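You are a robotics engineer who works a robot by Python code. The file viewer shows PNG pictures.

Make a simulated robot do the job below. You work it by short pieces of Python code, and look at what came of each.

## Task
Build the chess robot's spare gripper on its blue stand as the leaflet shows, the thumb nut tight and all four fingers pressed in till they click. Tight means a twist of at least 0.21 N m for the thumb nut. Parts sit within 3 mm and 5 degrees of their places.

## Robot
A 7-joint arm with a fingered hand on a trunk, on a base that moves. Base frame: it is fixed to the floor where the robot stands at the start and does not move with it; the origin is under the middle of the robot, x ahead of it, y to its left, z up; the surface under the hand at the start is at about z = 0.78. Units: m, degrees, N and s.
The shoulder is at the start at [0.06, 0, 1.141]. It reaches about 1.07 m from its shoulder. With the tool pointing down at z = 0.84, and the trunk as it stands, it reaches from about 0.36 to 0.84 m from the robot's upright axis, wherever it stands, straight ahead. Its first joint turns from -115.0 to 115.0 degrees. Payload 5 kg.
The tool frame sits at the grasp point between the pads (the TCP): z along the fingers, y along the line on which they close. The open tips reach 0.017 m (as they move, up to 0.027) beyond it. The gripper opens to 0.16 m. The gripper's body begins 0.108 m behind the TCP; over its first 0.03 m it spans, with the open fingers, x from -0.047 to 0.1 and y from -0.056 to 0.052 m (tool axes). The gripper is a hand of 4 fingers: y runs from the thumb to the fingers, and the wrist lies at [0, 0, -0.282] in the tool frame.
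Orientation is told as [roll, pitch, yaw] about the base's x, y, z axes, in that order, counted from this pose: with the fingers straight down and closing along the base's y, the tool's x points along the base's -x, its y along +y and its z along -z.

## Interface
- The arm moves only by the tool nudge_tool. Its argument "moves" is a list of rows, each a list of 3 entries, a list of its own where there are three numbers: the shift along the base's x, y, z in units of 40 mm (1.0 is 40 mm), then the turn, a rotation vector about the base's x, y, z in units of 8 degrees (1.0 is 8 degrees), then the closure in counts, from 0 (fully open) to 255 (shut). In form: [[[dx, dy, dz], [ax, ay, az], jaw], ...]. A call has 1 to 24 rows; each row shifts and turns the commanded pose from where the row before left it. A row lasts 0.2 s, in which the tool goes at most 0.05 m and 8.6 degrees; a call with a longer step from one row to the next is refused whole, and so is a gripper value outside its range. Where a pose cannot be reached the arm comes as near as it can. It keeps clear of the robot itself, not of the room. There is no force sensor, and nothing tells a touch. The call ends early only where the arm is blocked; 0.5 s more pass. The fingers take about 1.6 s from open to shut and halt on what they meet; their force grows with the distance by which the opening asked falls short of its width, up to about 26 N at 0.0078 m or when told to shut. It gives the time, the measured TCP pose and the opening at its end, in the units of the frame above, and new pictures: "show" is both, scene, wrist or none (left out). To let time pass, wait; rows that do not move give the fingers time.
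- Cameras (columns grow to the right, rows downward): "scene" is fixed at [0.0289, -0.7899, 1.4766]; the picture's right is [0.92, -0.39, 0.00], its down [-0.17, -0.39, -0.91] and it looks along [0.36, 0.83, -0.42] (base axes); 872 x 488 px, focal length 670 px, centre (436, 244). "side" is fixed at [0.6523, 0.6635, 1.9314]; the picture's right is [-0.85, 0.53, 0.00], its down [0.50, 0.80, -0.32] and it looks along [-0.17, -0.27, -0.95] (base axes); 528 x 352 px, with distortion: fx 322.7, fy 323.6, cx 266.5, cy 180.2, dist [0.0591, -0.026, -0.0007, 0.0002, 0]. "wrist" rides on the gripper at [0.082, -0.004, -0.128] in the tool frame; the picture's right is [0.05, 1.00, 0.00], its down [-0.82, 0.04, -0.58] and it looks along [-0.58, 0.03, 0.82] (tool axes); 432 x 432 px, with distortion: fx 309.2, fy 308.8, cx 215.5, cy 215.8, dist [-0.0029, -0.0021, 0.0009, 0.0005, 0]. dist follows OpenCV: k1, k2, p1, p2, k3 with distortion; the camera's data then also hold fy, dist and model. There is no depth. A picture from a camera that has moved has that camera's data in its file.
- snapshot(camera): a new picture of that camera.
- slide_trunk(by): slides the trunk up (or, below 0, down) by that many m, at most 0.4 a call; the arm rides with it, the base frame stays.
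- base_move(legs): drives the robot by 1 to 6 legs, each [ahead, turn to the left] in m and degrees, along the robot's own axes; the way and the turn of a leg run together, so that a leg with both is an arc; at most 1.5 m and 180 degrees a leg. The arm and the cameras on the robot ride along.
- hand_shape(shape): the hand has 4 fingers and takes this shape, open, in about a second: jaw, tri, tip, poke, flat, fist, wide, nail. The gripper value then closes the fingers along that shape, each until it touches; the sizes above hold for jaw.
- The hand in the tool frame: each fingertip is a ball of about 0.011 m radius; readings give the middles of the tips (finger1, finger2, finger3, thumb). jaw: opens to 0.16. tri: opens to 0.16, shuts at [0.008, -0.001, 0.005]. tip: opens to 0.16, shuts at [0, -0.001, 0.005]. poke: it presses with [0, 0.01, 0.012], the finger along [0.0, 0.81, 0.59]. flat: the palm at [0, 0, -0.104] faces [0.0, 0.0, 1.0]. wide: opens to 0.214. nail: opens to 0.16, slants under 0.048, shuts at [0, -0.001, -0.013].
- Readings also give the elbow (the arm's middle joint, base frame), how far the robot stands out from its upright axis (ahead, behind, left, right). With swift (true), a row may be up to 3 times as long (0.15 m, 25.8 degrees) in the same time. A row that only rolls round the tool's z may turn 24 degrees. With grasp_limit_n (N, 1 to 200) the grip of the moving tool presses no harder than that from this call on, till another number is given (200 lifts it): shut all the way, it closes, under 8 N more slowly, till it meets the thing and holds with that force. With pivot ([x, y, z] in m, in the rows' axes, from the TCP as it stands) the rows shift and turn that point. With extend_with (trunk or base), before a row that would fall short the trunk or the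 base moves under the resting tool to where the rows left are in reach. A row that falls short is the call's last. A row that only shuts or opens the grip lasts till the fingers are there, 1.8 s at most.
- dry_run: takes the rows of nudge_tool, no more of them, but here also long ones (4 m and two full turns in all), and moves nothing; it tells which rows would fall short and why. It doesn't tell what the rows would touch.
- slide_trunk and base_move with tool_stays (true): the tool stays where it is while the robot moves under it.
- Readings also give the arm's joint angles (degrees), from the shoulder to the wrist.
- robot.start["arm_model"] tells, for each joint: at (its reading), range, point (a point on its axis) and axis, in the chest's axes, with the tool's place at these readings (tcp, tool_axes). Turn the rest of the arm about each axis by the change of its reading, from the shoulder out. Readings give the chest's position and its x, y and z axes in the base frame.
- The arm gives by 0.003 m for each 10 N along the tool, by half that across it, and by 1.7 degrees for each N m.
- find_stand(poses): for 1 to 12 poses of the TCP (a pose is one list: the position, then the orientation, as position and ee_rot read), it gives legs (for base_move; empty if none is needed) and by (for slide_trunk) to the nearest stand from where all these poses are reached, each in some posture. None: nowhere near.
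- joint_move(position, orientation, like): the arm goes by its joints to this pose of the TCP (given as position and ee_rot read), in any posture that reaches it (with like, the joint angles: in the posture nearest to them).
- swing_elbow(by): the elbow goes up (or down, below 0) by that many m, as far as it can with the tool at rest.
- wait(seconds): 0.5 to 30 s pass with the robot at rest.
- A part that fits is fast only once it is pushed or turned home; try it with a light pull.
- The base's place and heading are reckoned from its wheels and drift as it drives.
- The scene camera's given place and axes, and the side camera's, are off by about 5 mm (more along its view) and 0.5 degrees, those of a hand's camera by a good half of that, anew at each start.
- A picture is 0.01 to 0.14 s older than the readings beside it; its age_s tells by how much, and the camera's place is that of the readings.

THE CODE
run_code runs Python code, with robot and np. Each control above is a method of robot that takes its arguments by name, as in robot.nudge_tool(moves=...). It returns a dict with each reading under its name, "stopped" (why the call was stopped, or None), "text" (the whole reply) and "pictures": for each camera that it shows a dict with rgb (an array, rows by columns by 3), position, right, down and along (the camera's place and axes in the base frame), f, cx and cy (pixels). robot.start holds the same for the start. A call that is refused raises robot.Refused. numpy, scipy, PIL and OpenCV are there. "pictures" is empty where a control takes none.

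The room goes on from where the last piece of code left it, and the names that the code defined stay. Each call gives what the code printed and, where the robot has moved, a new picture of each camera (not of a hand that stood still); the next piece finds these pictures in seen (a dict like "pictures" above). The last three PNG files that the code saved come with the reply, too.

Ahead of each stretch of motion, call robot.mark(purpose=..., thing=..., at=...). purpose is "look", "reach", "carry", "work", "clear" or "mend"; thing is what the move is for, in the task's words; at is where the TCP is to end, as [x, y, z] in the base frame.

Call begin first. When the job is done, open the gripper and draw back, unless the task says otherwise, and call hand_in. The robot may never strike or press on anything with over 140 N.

Request:
begin()

```text
The code runs in /workdir/runs/start0.
clock: 0.0
position: [0.3767, 0.394, 1.1325]
ee_rot: [-0.1, -0.1, 0.1]
width: 0.1603
shape: jaw
fingertips: [[0.0298, 0.091, 0.0069], [0.0003, 0.0893, 0.0068], [-0.0295, 0.0898, 0.007], [0.0002, -0.0919, 0.0033]]
joint angles: [-28.0, 13.7, 27.4, 97.3, -30.8, 83.7, -57.3]
elbow: [0.1621, 0.0723, 1.5096]
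trunk travel left (down, up): [-0.75, 0.24]
robot x, y, heading: [0.0018, -0.0011, -0.0]
stands out: [0.441, 0.302, 0.497, 0.345]
chest position: [0.0009, 0.0006, 1.1412]
chest axes: [[1.0, 0.0, 0.0], [0.0, 1.0, -0.0002], [0.0, 0.0002, 1.0]]
at 0 s; pictures: scene, wrist, side
```

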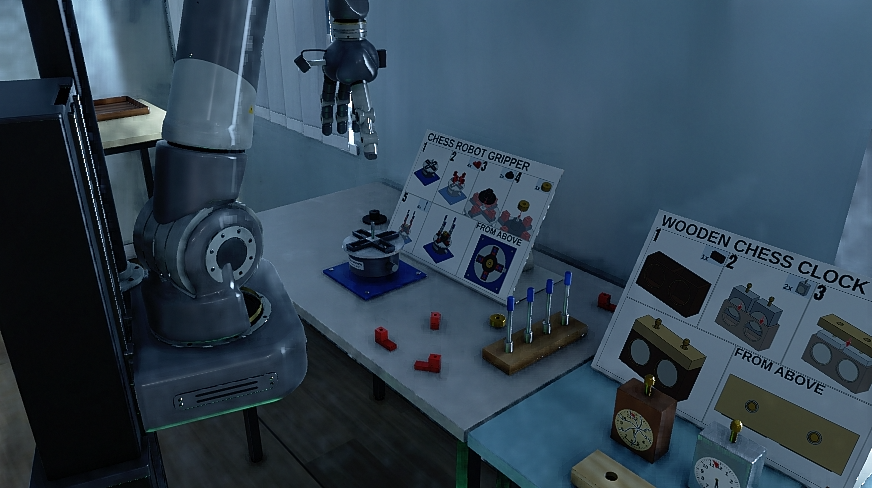

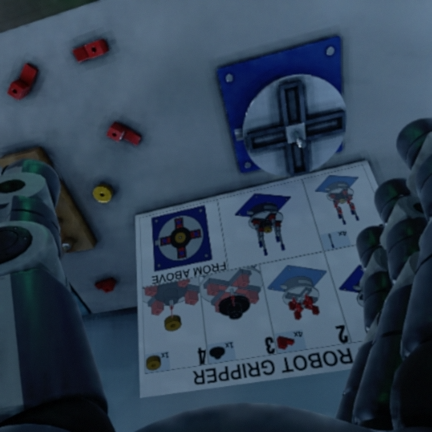

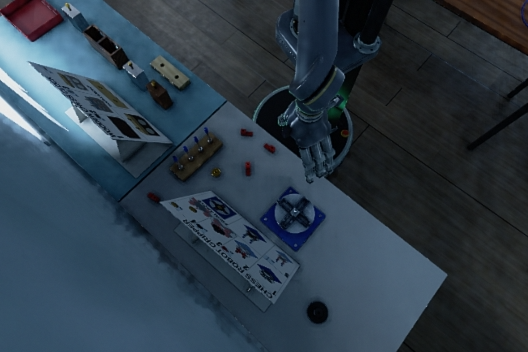

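```python
from PIL import Image
import cv2, os
print(robot.start.keys())
print(robot.start['arm_model'])
P=robot.start['pictures']
for k,v in P.items():
    print(k,{a:b for a,b in v.items() if a!='rgb'}, v['rgb'].shape)
def crop(img,box,s,name,gain=1.0,gamma=1.0):
    x0,y0,x1,y1=box
    c=img[y0:y1,x0:x1].astype(np.float32)/255
    c=np.clip(c*gain,0,1)**gamma
    c=cv2.resize(c,None,fx=s,fy=s,interpolation=cv2.INTER_CUBIC)
    Image.fromarray((np.clip(c,0,1)*255).astype(np.uint8)).save(name)
crop(P['scene']['rgb'],(380,120,580,310),6,'a.png',1.6,0.8)
crop(P['wrist']['rgb'],(110,140,400,410),4,'b.png',1.6,0.8)
crop(P['scene']['rgb'],(310,190,630,390),4,'c.png',1.6,0.8)
```

```text
dict_keys(['stopped', 'text', 'clock', 'position', 'ee_rot', 'width', 'shape', 'fingertips', 'joint angles', 'elbow', 'trunk travel left (down, up)', 'robot x, y, heading', 'stands out', 'chest position', 'chest axes', 'pictures', 'arm_model'])
{'at': [-27.96, 13.74, 27.36, 97.26, -30.78, 83.72, -57.27], 'range': [[-112.0, 112.0], [-18.0, 155.0], [-147.0, 147.0], [2.0, 147.0], [-164.0, 164.0], [-164.0, 164.0], [-172.0, 172.0]], 'point': [[0.06, -0.0002, -0.0999], [0.06, -0.0002, 0.0001], [0.0843, 0.0127, 0.1128], [0.1627, 0.0749, 0.3676], [0.2385, 0.1826, 0.3629], [0.3764, 0.3938, 0.2741], [0.3764, 0.3938, 0.2041]], 'axis': [[0.0, 0.0002, -1.0], [-0.4689, 0.8833, 0.0001], [0.2097, 0.1112, 0.9714], [-0.8107, 0.5751, 0.1092], [0.5156, 0.7899, -0.3319], [-0.468, 0.7287, -0.5], [0.0001, 0.0003, -1.0]], 'slides': [False, False, False, False, False, False, False], 'tcp': [0.3764, 0.3939, -0.0076], 'tool_axes': [[-1.0, 0.0001, -0.0001], [0.0001, 1.0, 0.0003], [0.0001, 0.0003, -1.0]]}
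scene {'position': array([ 0.0289, -0.7899,  1.4766]), 'right': array([ 0.9191, -0.3941,  0.    ]), 'down': array([-0.1672, -0.3899, -0.9056]), 'along': array([ 0.3569,  0.8323, -0.4242]), 'f': 670.4, 'cx': 436.0, 'cy': 244.0, 'age_s': 0.084} (488, 872, 3)
wrist {'position': array([0.296 , 0.3891, 1.2598]), 'right': array([-5.270e-02,  9.986e-01, -2.000e-04]), 'down': array([0.8152, 0.0431, 0.5777]), 'along': array([ 0.5768,  0.0302, -0.8163]), 'f': 309.2, 'cx': 215.5, 'cy': 215.8, 'fy': 308.8, 'dist': array([-0.0029, -0.0021,  0.0009,  0.0005,  0.    ]), 'model': 'radial', 'age_s': 0.022} (432, 432, 3)
side {'position': array([0.6523, 0.6635, 1.9314]), 'right': array([-0.8502,  0.5264,  0.    ]), 'down': array([ 0.4982,  0.8046, -0.3232]), 'along': array([-0.1701, -0.2748, -0.9463]), 'f': 322.7, 'cx': 266.5, 'cy': 180.2, 'fy': 323.6, 'dist': array([ 0.0591, -0.026 , -0.0007,  0.0002,  0.    ]), 'model': 'radial', 'age_s': 0.075} (352, 528, 3)
at 0 s; pictures: a.png, b.png, c.png
```

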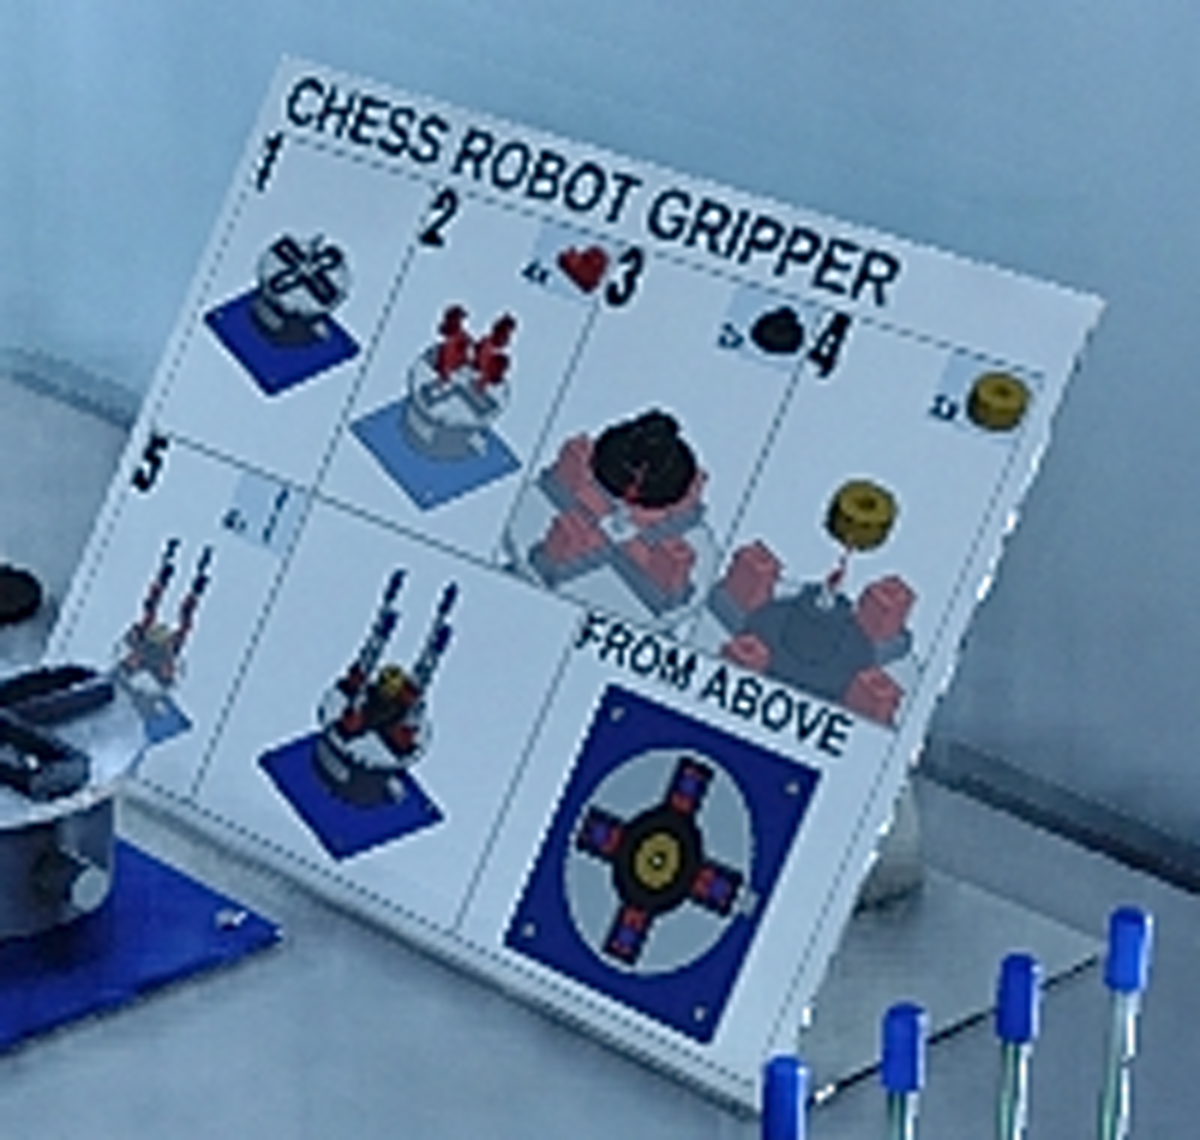

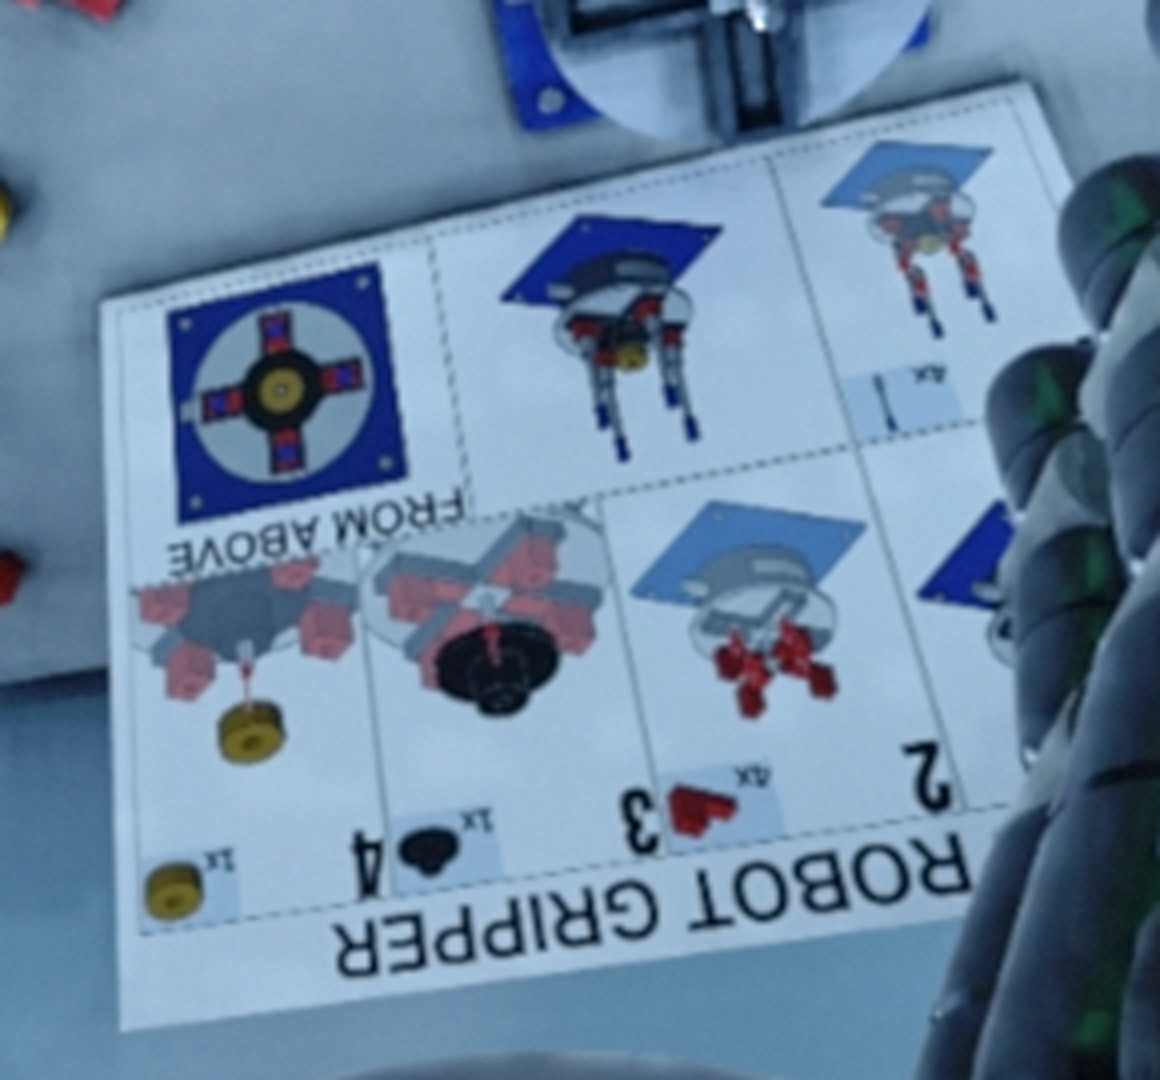

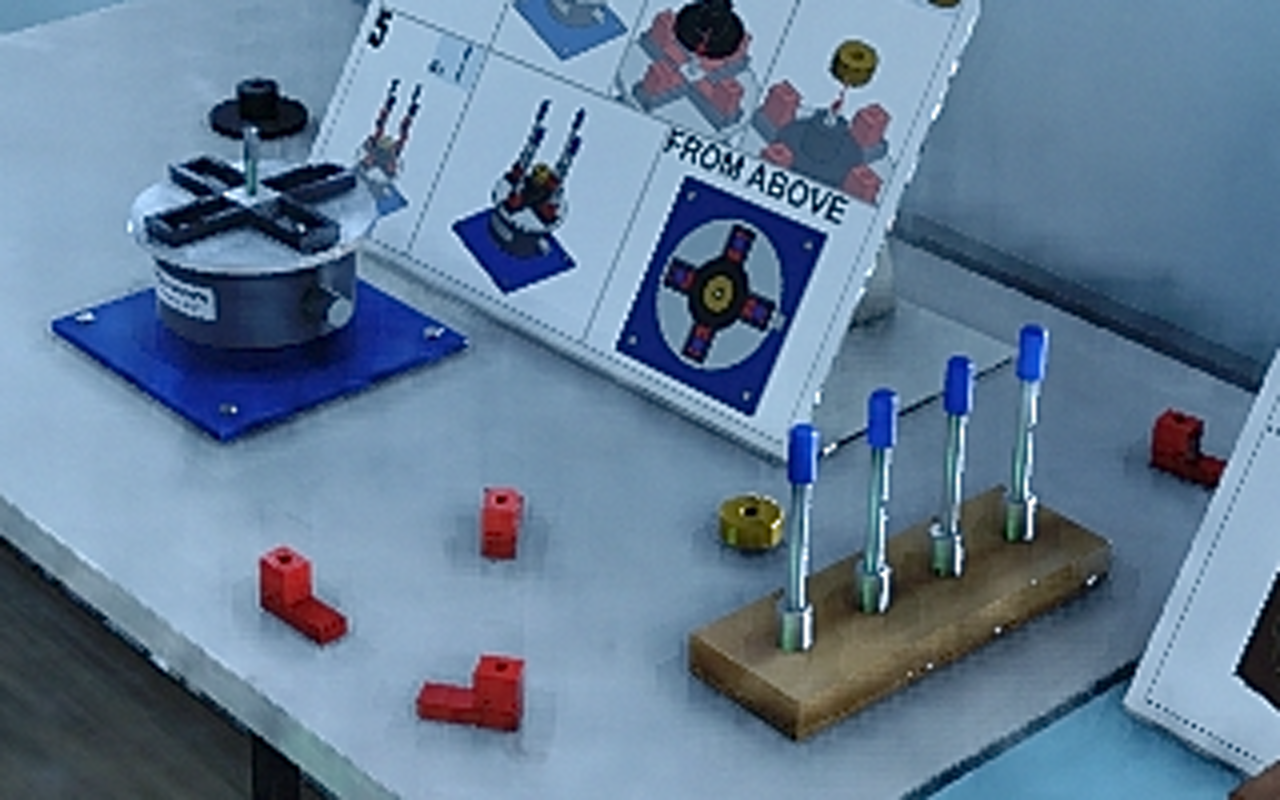

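```python
def snap(cam,n=1):
    ims=[]
    for i in range(n):
        r=robot.snapshot(camera=cam)
        p=r['pictures'][cam]
        ims.append(p['rgb'].astype(np.float32))
    p=dict(p); p['rgb']=np.mean(ims,0)
    p['std']=np.std(ims,0).mean()
    return p
import time
t=time.time()
S0=snap('scene',6); D0=snap('side',6); W0=snap('wrist',6)
print(time.time()-t,S0['std'],D0['std'],W0['std'])
crop(D0['rgb'],(130,100,350,330),5,'a.png',1.8,0.8)
crop(W0['rgb'],(0,0,380,310),3,'b.png',1.6,0.8)
crop(S0['rgb'],(320,200,430,305),10,'c.png',1.6,0.8)
r=robot.snapshot(camera='scene'); print(r['text'])
```

```text
10.875949621200562 0.6828492 0.66271853 3.0141277
taken
at 0 s; pictures: a.png, b.png, c.png
```

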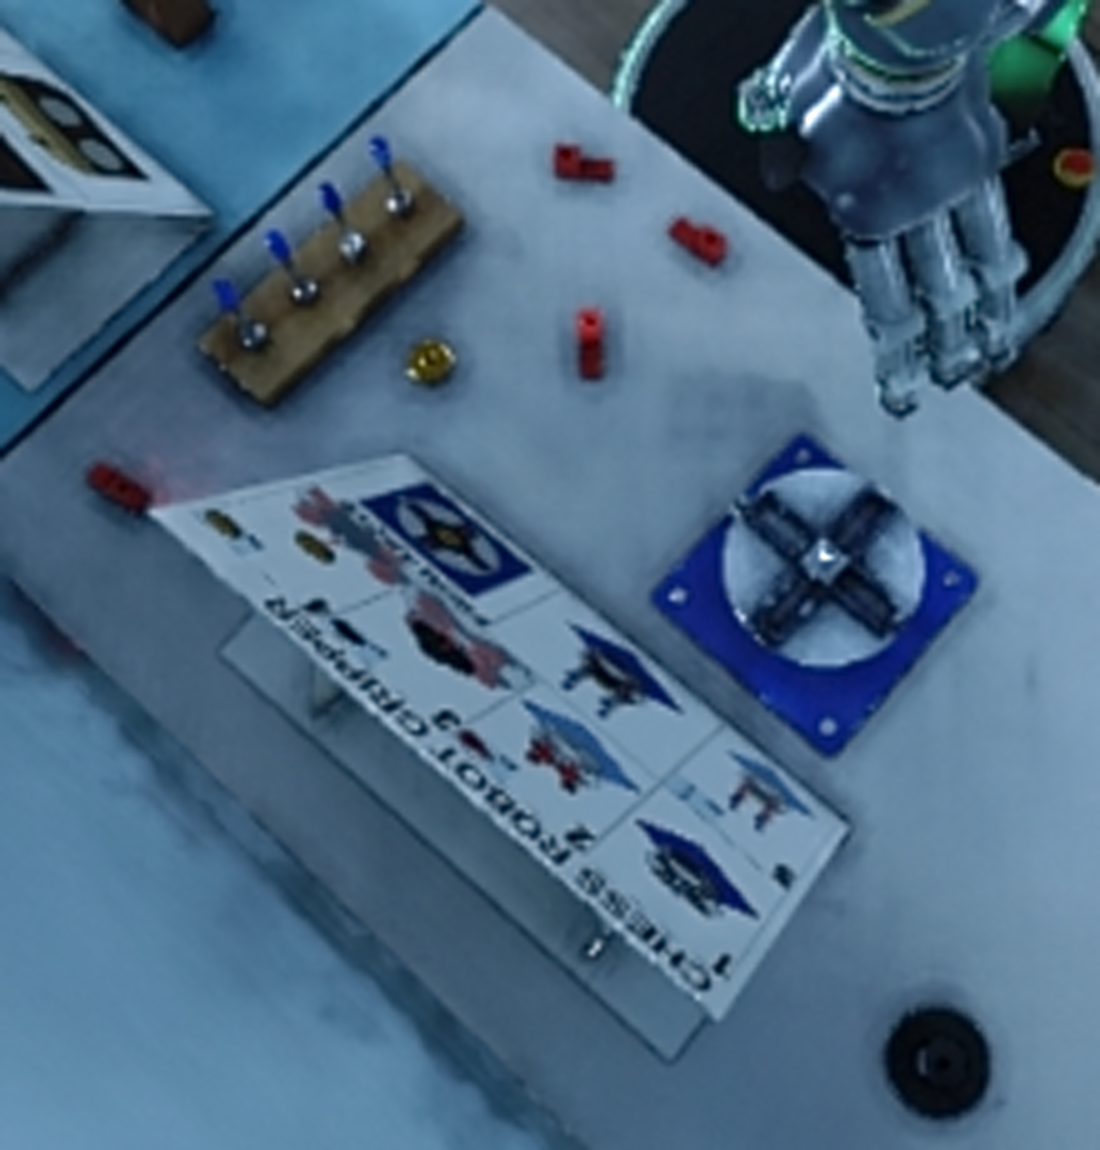

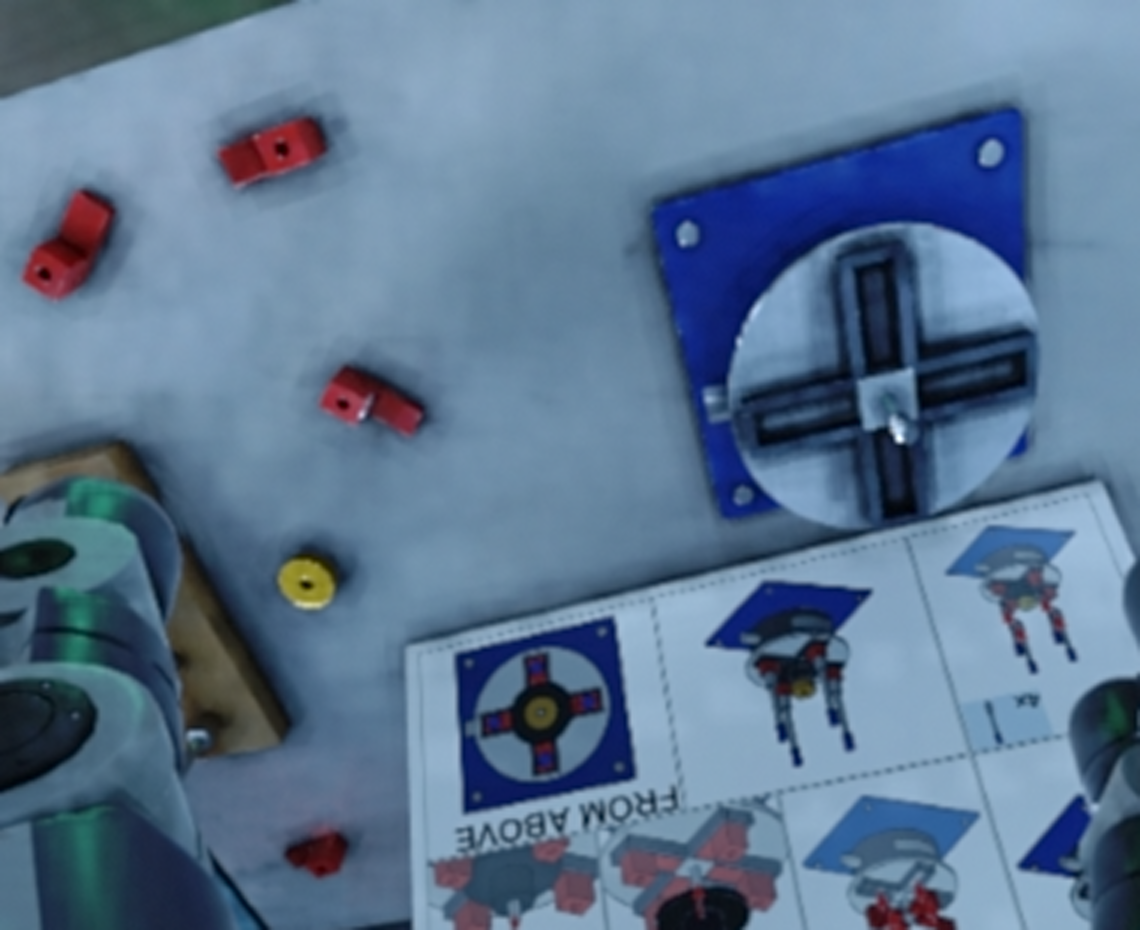

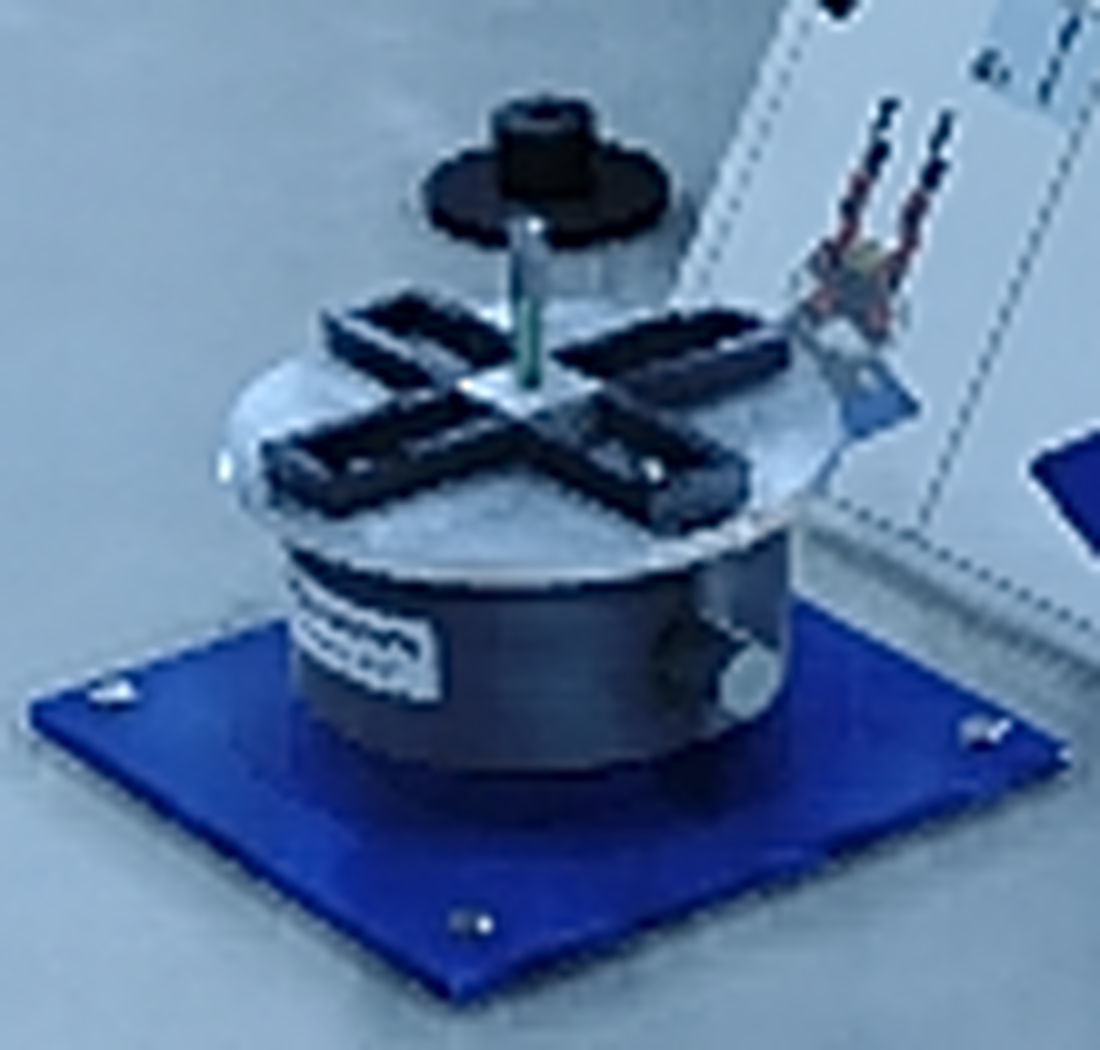

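```python
from scipy.spatial.transform import Rotation as Rot
from scipy.optimize import least_squares
def camR(c): return np.array([c['right'],c['down'],c['along']],float)
def orth(R):
    u,s,vt=np.linalg.svd(R); return u@vt
def Kd(c):
    K=np.array([[c['f'],0,c['cx']],[0,c.get('fy',c['f']),c['cy']],[0,0,1.]])
    d=np.array(c.get('dist',np.zeros(5)),float)
    return K,d
def proj(c,X):
    X=np.atleast_2d(np.array(X,float))
    R=orth(camR(c)); K,d=Kd(c)
    Y=(X-c['position'])@R.T
    x=Y[:,0]/Y[:,2]; y=Y[:,1]/Y[:,2]; r2=x*x+y*y
    k=1+d[0]*r2+d[1]*r2**2+d[4]*r2**3
    xd=x*k+2*d[2]*x*y+d[3]*(r2+2*x*x); yd=y*k+d[2]*(r2+2*y*y)+2*d[3]*x*y
    return np.stack([K[0,0]*xd+K[0,2],K[1,1]*yd+K[1,2]],1)
def ray(c,uv):
    K,d=Kd(c)
    p=cv2.undistortPoints(np.array(uv,float).reshape(-1,1,2),K,d).reshape(-1,2)
    v=np.c_[p,np.ones(len(p))]@orth(camR(c))
    return v/np.linalg.norm(v,axis=1,keepdims=True)
def onz(c,uv,z):
    v=ray(c,uv); t=(z-c['position'][2])/v[:,2]
    r=c['position']+v*t[:,None]
    return r if len(r)>1 else r[0]
def tri(obs):
    A=np.zeros((3,3));b=np.zeros(3)
    for c,uv in obs:
        v=ray(c,uv)[0]; M=np.eye(3)-np.outer(v,v); A+=M; b+=M@c['position']
    X=np.linalg.solve(A,b)
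    return X,[np.round(proj(c,X)[0]-uv,1) for c,uv in obs]
def un(box,s,p): return np.array([box[0]+(p[0]+.5)/s-.5,box[1]+(p[1]+.5)/s-.5])
sd=lambda *p:un((130,100),5,p); wr=lambda *p:un((0,0),3,p); sc=lambda *p:un((320,200),10,p); sc4=lambda *p:un((310,190),4,p)
np.set_printoptions(precision=4,suppress=True,linewidth=160)
pts={
'boltA':[(S0,sc(470,922)),(D0,sd(803,457)),(W0,wr(687,234))],
'boltB':[(S0,sc(110,692)),(D0,sd(953,579)),(W0,wr(990,153))],
'boltC':[(S0,sc(982,730)),(D0,sd(677,595)),(W0,wr(742,495))],
'posttop':[(S0,sc(528,222)),(D0,sd(825,555)),(W0,wr(901,430))],
'jaw1':[(S0,sc4(285,553)),(D0,sd(710,240)),(W0,wr(281,149))],
'jaw2':[(S0,sc4(501,663)),(D0,sd(567,157)),(W0,wr(44,273))],
'jaw3':[(S0,sc4(502,497)),(D0,sd(589,320)),(W0,wr(343,404))],
'jaw4':[(S0,sc4(1179,417)),(W0,wr(325,864))],
'nut':[(S0,sc4(752,511)),(D0,sd(430,360)),(W0,wr(306,584))],
'cap':[(S0,sc(543,112)),(D0,sd(940,1062))],
'f1':[(S0,sc4(803,428)),(D0,sd(378,143))],
'f2':[(S0,sc4(883,394)),(D0,sd(328,190))],
'f3':[(S0,sc4(959,360)),(D0,sd(275,238))],
'f4':[(S0,sc4(1033,328)),(D0,sd(222,286))],
}
for k,v in pts.items(): print(k,*tri(v))
```

```text
boltA [0.3888 0.413  0.78  ] [array([2.1, 0.1]), array([ 1. , -0.2]), array([ 0.1, -0.4])]
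boltB [0.3467 0.5483 0.7798] [array([ 1.9, -0. ]), array([ 1.2, -0. ]), array([-0.8, -0.5])]
boltC [0.5234 0.4536 0.7804] [array([ 2.4, -0.5]), array([1.2, 0.1]), array([-0.6, -1.1])]
posttop [0.4375 0.502  0.8972] [array([2.6, 0.6]), array([ 1.6, -0.7]), array([0.9, 0.6])]
jaw1 [0.3595 0.2331 0.8013] [array([2.1, 0.2]), array([ 0.7, -0.6]), array([ 1.5, -0. ])]
jaw2 [0.4174 0.1131 0.8006] [array([ 1.8, -0.2]), array([ 0.4, -0.8]), array([ 2.3, -0.3])]
jaw3 [0.4736 0.2425 0.8008] [array([ 1.8, -0.4]), array([0.6, 0. ]), array([-0.1, -1.1])]
jaw4 [0.8238 0.1821 0.7993] [array([ 0.5, -0.6]), array([ 0.1, -0.7])]
nut [0.5903 0.2022 0.7882] [array([ 1.9, -0.8]), array([ 0.5, -0.1]), array([ 0.2, -1.3])]
cap [0.5383 0.8057 0.7935] [array([2.3, 0.2]), array([ 1.9, -0.4])]
f1 [0.5476 0.0867 0.9034] [array([ 1.6, -0.2]), array([ 0.8, -0. ])]
f2 [0.5951 0.1004 0.9029] [array([ 1.4, -0.2]), array([0.7, 0. ])]
f3 [0.6433 0.1142 0.9032] [array([ 1.6, -0.3]), array([0.9, 0. ])]
f4 [0.6909 0.1273 0.9035] [array([ 1.3, -0.3]), array([0.8, 0. ])]
at 0 s; pictures: none, as the robot has not moved
```

```python
crop(S0['rgb'],(365,300,455,380),12,'a.png',1.6,0.8)
crop(S0['rgb'],(475,260,625,380),8,'b.png',1.6,0.8)
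crop(W0['rgb'],(205,25,360,185),7,'c.png',1.6,0.8)
```

```text
at 0 s; pictures: a.png, b.png, c.png
```

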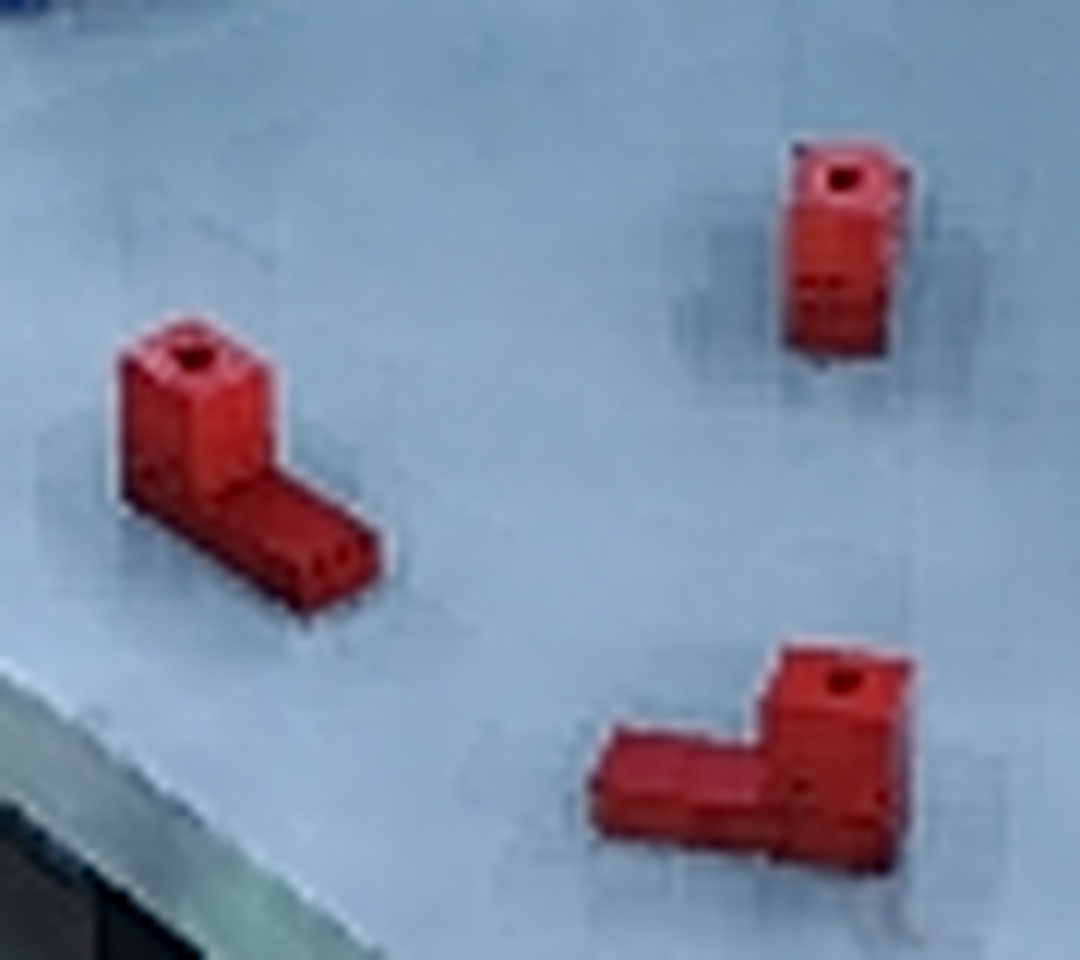

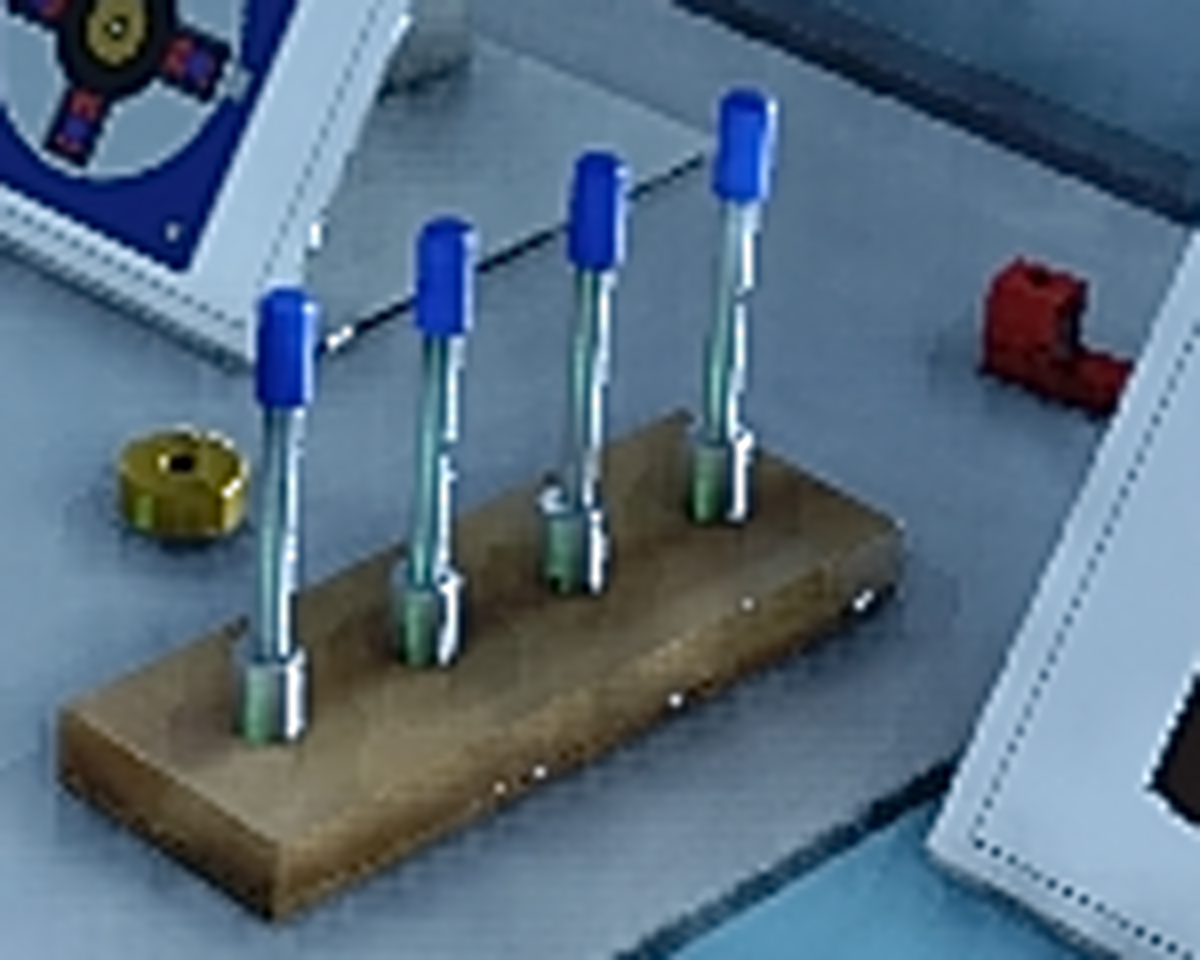

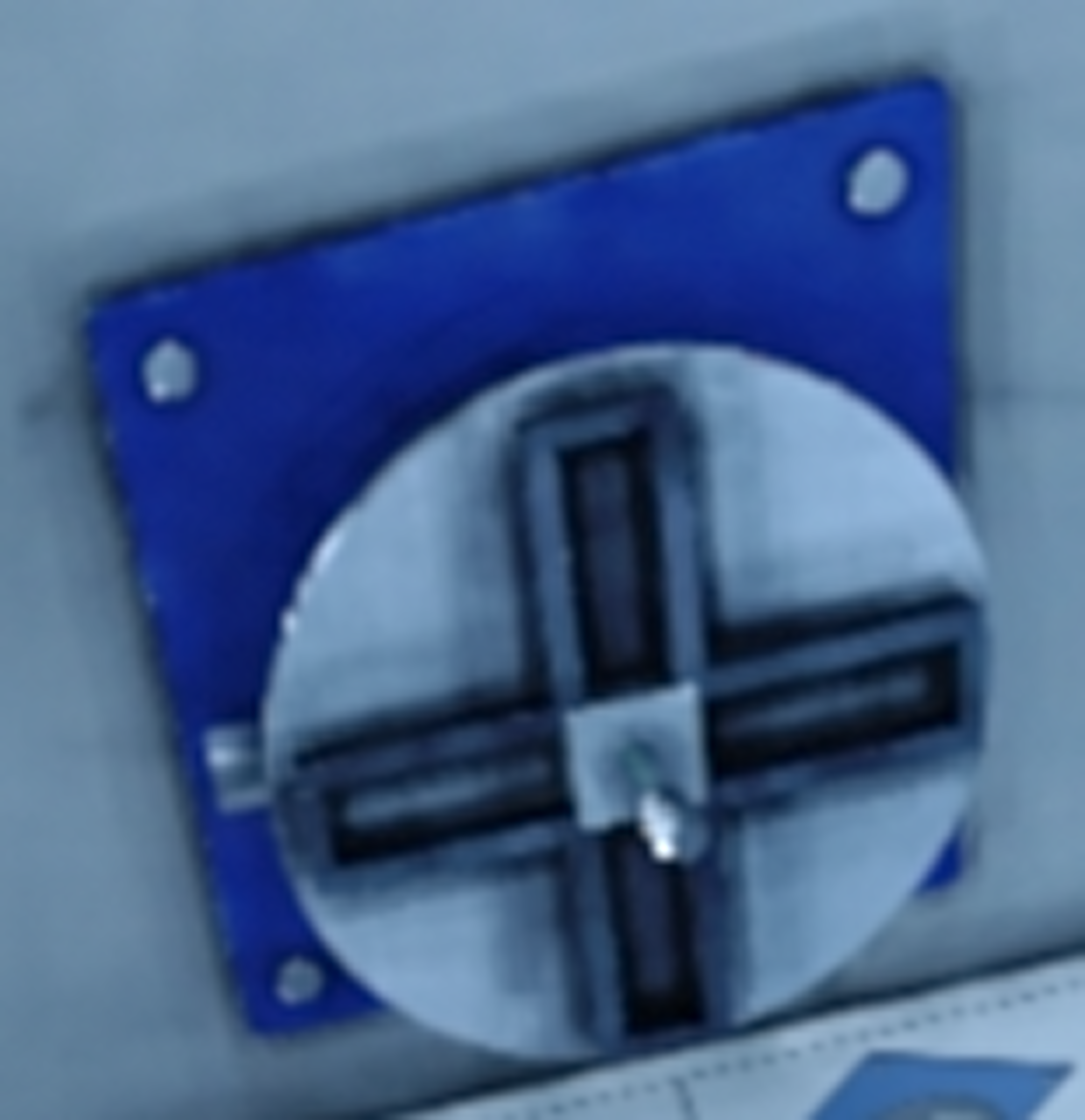

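```python
R0=np.diag([-1.,1,-1])
def toolR(rpy): return Rot.from_euler('xyz',rpy,degrees=True).as_matrix()@R0
def tips_world(r):
    return np.array(r['position'])+np.array(r['fingertips'])@toolR(r['ee_rot']).T
def show(c,box,s,name,gain=1.6,gamma=0.8,lines=(),points=(),grid=False):
    x0,y0,x1,y1=[int(round(b)) for b in box]
    H,W=c['rgb'].shape[:2]; x0=max(x0,0);y0=max(y0,0);x1=min(x1,W);y1=min(y1,H)
    im=c['rgb'][y0:y1,x0:x1].astype(np.float32)/255
    im=np.clip(im*gain,0,1)**gamma
    im=cv2.resize(im,None,fx=s,fy=s,interpolation=cv2.INTER_CUBIC)
    im=np.ascontiguousarray((np.clip(im,0,1)*255).astype(np.uint8))
    T=lambda uv:((uv-[x0,y0]+.5)*s-.5)
    for L in lines:
        col=(0,255,0)
        if isinstance(L,tuple): L,col=L
        uv=T(proj(c,L))
        cv2.polylines(im,[np.round(uv*16).astype(np.int32)],False,col,1,cv2.LINE_AA,4)
    for p in points:
        uv=T(proj(c,p))[0]
        cv2.drawMarker(im,(int(round(uv[0])),int(round(uv[1]))),(255,255,0),cv2.MARKER_CROSS,12,1)
    if name: Image.fromarray(im).save(name)
    return im
def ball(c,p,r):
    v=np.array(p)-c['position']; v/=np.linalg.norm(v)
    a=np.cross(v,[0,0,1.]); a/=np.linalg.norm(a); b=np.cross(v,a)
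    t=np.linspace(0,2*np.pi,40)[:,None]
    return p+r*(np.cos(t)*a+np.sin(t)*b)
def circ(p,r,n=60):
    t=np.linspace(0,2*np.pi,n)
    return np.array(p)+np.c_[r*np.cos(t),r*np.sin(t),0*t]
tw=tips_world(robot.start); print(tw)
show(S0,(285,0,405,170),6,'a.png',2.0,0.7,lines=[ball(S0,p,0.011) for p in tw])
show(D0,(270,90,350,195),10,'b.png',2.0,0.7,lines=[ball(D0,p,0.011) for p in tw])
show(W0,(0,0,432,432),2.5,'c.png',2.0,0.7,lines=[ball(W0,p,0.011) for p in tw])
```

```text
[[0.3468 0.4849 1.1254]
 [0.3763 0.4833 1.1255]
 [0.4061 0.4838 1.1254]
 [0.3767 0.3021 1.1294]]
at 0 s; pictures: a.png, b.png, c.png
```

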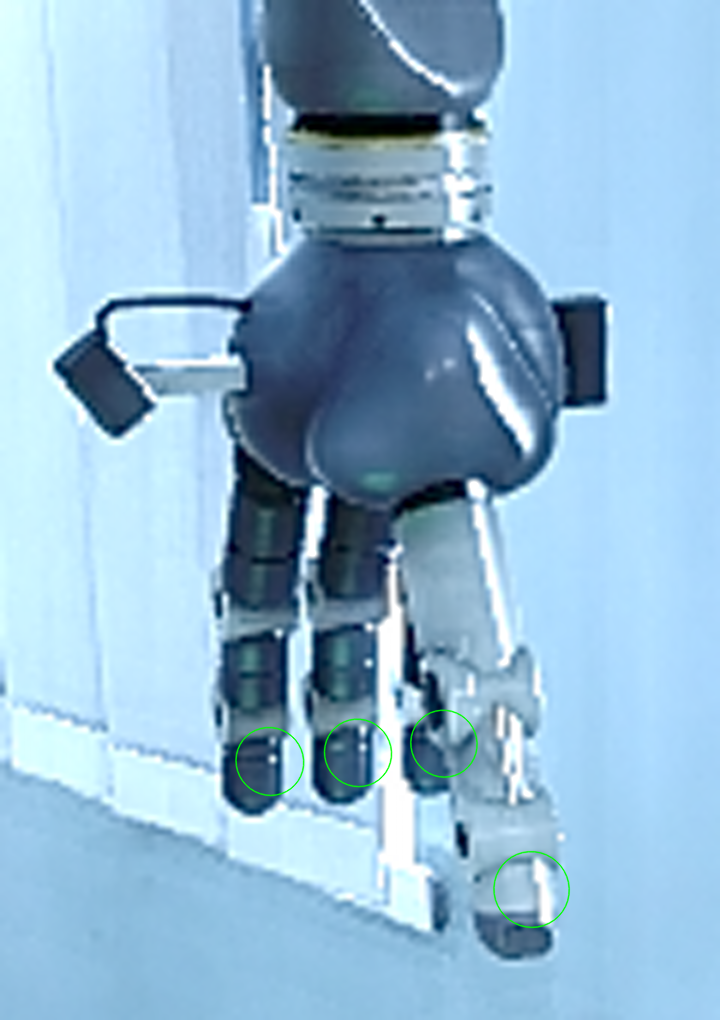

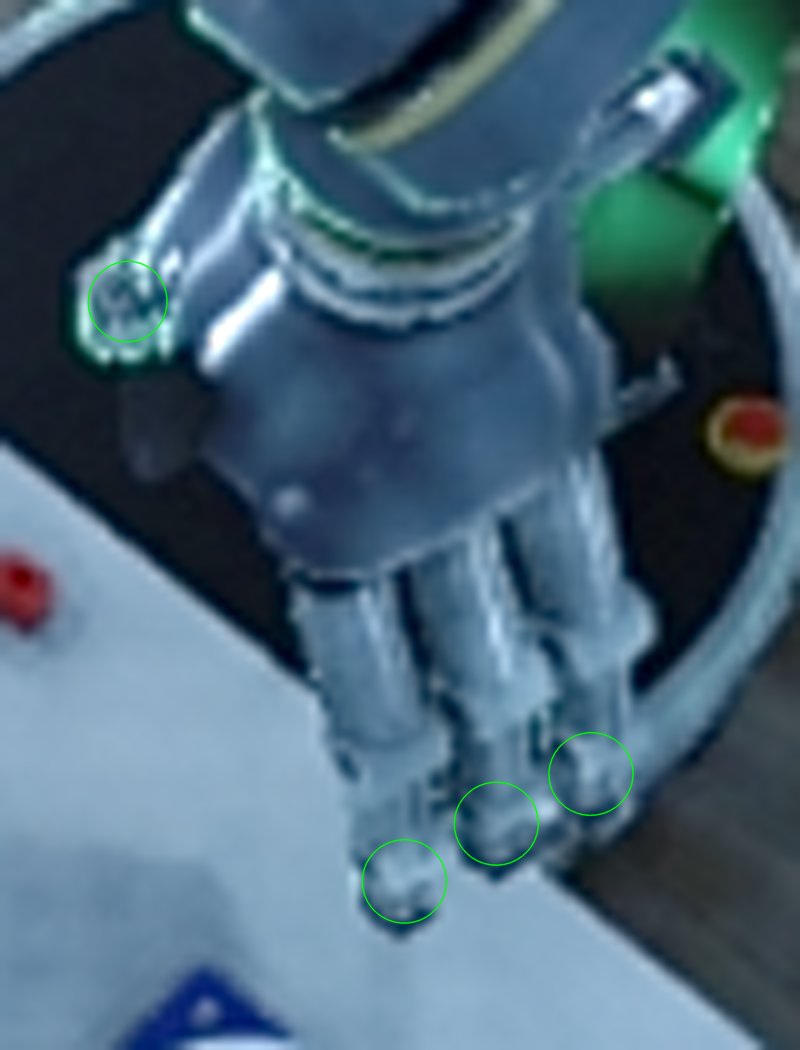

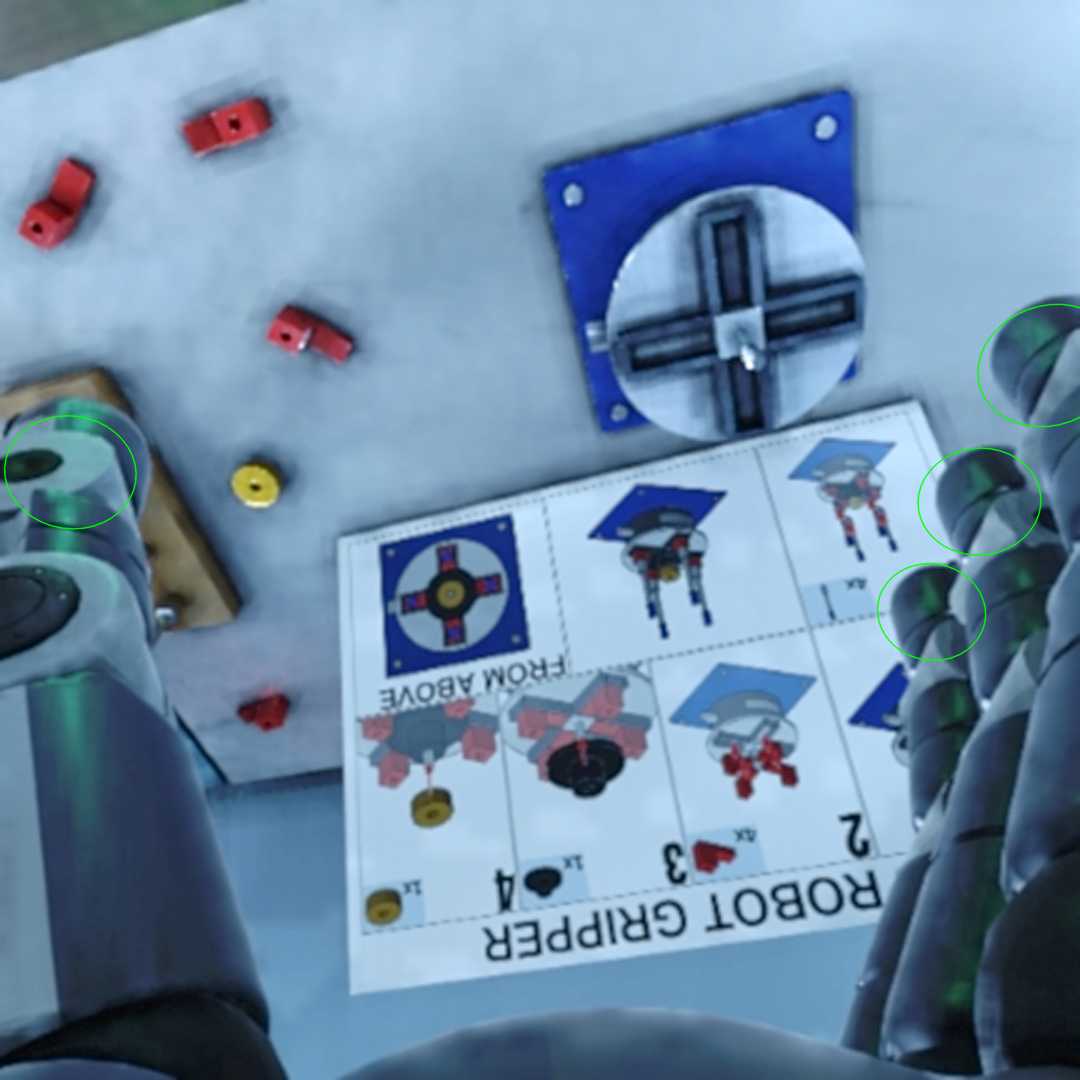

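```python
wc=lambda *p:un((205,25),7,p); sa=lambda *p:un((380,120),6,p); wb=lambda *p:un((110,140),4,p); sb=lambda *p:un((475,260),8,p); sj=lambda *p:un((365,300),12,p)
pts.update({
'plA':[(S0,sc(455,990)),(D0,sd(803,433)),(W0,wc(88,312))],
'plB':[(S0,sc(28,708)),(D0,sd(979,579)),(W0,wc(945,75))],
'plC':[(S0,sc(1068,752)),(D0,sd(652,597)),(W0,wc(252,1035))],
'lfTL':[(S0,sa(283,57)),(D0,sd(715,1022))],
'lfTR':[(S0,sa(1105,298)),(D0,sd(148,512)),(W0,wb(121,1030))],
'lfBR':[(S0,sa(762,1108)),(D0,sd(405,455)),(W0,wb(101,301))],
'lfBL':[(D0,sd(850,825)),(W0,wb(1028,83))],
'rackNL':[(S0,sb(58,712)),(D0,sd(465,212)),(W0,wr(122,442))],
'rackNR':[(S0,sb(280,848)),(D0,sd(403,157))],
'rackFR':[(S0,sb(903,525)),(D0,sd(198,347))],
'rackFL':[(S0,sb(685,410)),(D0,sd(263,402)),(W0,wr(282,742))],
'jaw1':[(S0,sj(193,355)),(D0,sd(710,240)),(W0,wr(281,149))],
'jaw2':[(S0,sj(843,680)),(D0,sd(567,157)),(W0,wr(44,273))],
'jaw3':[(S0,sj(843,178)),(D0,sd(589,320)),(W0,wr(343,404))],
'jaw4':[(S0,sb(1037,273)),(W0,wr(325,864))],
'nut':[(S0,sb(181,461)),(D0,sd(430,360)),(W0,wr(306,584))],
})
def adj(c,p):
    c=dict(c); R=orth(camR(c))@Rot.from_rotvec(p[3:6]).as_matrix().T
    c['right'],c['down'],c['along']=R; c['position']=c['position']+p[:3]; return c
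names=list(pts); X0=np.array([tri(pts[k])[0] for k in names])
cams=[S0,D0,W0]
def ci(c): return [i for i in range(3) if cams[i] is c][0]
def res(p):
    cs=[adj(cams[i],p[6*i:6*i+6]) for i in range(3)]
    X=p[18:].reshape(-1,3); out=[]
    for k,x in zip(names,X):
        for c,uv in pts[k]: out+=list((proj(cs[ci(c)],x)[0]-uv)/0.5)
    for i,(sp,sr) in enumerate([(.004,.4),(.004,.4),(.002,.22)]):
        out+=list(p[6*i:6*i+3]/sp)+list(p[6*i+3:6*i+6]/np.radians(sr))
    d=dict(zip(names,X))
    for a,b in [('boltA','boltB'),('boltA','boltC'),('jaw1','jaw2'),('jaw1','jaw3'),('jaw1','jaw4'),('f1','f4'),('lfTL','lfTR')]: out.append((d[a][2]-d[b][2])/0.0004)
    return np.array(out)
sol=least_squares(res,np.r_[np.zeros(18),X0.ravel()],loss='soft_l1',x_scale=0.001)
p=sol.x; print(p[:18].reshape(3,6)*[1000,1000,1000,57.3,57.3,57.3], sol.cost)
camadj=p[:18].reshape(3,6)
S1,D1,W1=[adj(cams[i],camadj[i]) for i in range(3)]
PX=dict(zip(names,p[18:].reshape(-1,3)))
for k in names: print(k,PX[k],[np.round(proj([S1,D1,W1][ci(c)],PX[k])[0]-uv,1) for c,uv in pts[k]])
print('table corners',onz(D1,[(226,100),(447,274),(118,201)],0.773), onz(S1,[(466,432),(380,181),(300,306)],0.773))
print('clock leaflet',tri([(S1,(661,209)),(D1,(171,143))]),tri([(S1,(591,366)),(D1,(171,143))]))
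```

```text
[[ 0.1569  0.4754 -2.2888  0.3018 -0.2103 -0.1628]
 [-2.5076  0.6933  2.9037 -0.0368  0.1976  0.4289]
 [ 0.5076 -0.2918 -0.0909 -0.1437 -0.0913 -0.0981]] 24.26336303106097
boltA [0.3889 0.4108 0.7896] [array([ 0., -0.]), array([ 0.1, -0.1]), array([0., 0.])]
boltB [0.3475 0.5446 0.7897] [array([0.1, 0.1]), array([-0.2,  0.2]), array([ 0. , -0.1])]
boltC [0.5223 0.4515 0.7896] [array([ 0.2, -0.3]), array([0.2, 0. ]), array([-0.1, -0.1])]
posttop [0.4347 0.4964 0.9073] [array([-0.1,  0.8]), array([ 0.6, -1.8]), array([0.1, 0.5])]
jaw1 [0.3597 0.2315 0.8067] [array([0.4, 0.2]), array([ 0.1, -0.2]), array([ 0.2, -0.2])]
jaw2 [0.4172 0.1115 0.8067] [array([ 0.1, -0. ]), array([-0. , -0.7]), array([ 0.1, -0.1])]
jaw3 [0.4738 0.2424 0.8067] [array([ 0.2, -0.2]), array([-0.1,  0.5]), array([-0.1, -0.3])]
jaw4 [0.8243 0.1809 0.8066] [array([-0.4,  0.1]), array([-0.2,  1.3])]
nut [0.5895 0.2021 0.7952] [array([ 0.2, -0.2]), array([-0.1, -0. ]), array([ 0. , -0.3])]
cap [0.5372 0.8016 0.8059] [array([0.1, 0. ]), array([ 0.1, -0. ])]
f1 [0.5479 0.0863 0.9095] [array([ 0.1, -0. ]), array([ 0.2, -0. ])]
f2 [0.5956 0.1001 0.909 ] [array([ 0., -0.]), array([ 0., -0.])]
f3 [0.6436 0.1141 0.9092] [array([ 0., -0.]), array([0.1, 0. ])]
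f4 [0.6915 0.1273 0.9095] [array([-0.1,  0. ]), array([-0.2, -0. ])]
plA [0.3795 0.3939 0.7841] [array([-0.2, -0.1]), array([-0.4,  0.2]), array([-0., -0.])]
plB [0.3295 0.5543 0.7852] [array([-0.5, -0.1]), array([0. , 0.2]), array([-0.1,  0.1])]
plC [0.5393 0.4427 0.7847] [array([ 0.1, -0.2]), array([-0.1,  0.3]), array([-0.1, -0.3])]
lfTL [0.6484 0.6977 1.0429] [array([ 0.3, -0.3]), array([ 0.3, -0.1])]
lfTR [0.7834 0.3011 1.043 ] [array([-0.1, -0.2]), array([-0.4,  0.2]), array([-0.1, -0.3])]
lfBR [0.6389 0.2535 0.7854] [array([0.1, 0.1]), array([ 0.2, -0.5]), array([0.2, 0.1])]
lfBL [0.5045 0.6486 0.7886] [array([-0.2, -0. ]), array([ 0.1, -0. ])]
rackNL [0.5103 0.1161 0.7945] [array([-0.7,  0.3]), array([0.3, 1.8]), array([-0.3,  2.4])]
rackNR [0.5282 0.044  0.7997] [array([-0.1,  0. ]), array([-0.4,  0. ])]
rackFR [0.732  0.1046 0.7971] [array([ 0.1, -0. ]), array([0.2, 0. ])]
rackFL [0.7113 0.1682 0.7991] [array([-0.2,  0.1]), array([-0.3, -0.2]), array([0.1, 0.1])]
table corners [[ 0.4007 -0.0615  0.773 ]
 [ 0.0893  0.9319  0.773 ]
 [ 0.9484  0.1097  0.773 ]] [[ 0.3996 -0.0519  0.773 ]
 [ 0.6596  1.1103  0.773 ]
 [ 0.2513  0.4359  0.773 ]]
clock leaflet (array([0.7386, 0.079 , 1.0231]), [array([-49.3,  11.3]), array([-28. ,  -5.8])]) (array([0.6767, 0.0057, 0.7832]), [array([ 2.3, -0.4]), array([1.1, 0.1])])
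at 0 s; pictures: none, as the robot has not moved
```

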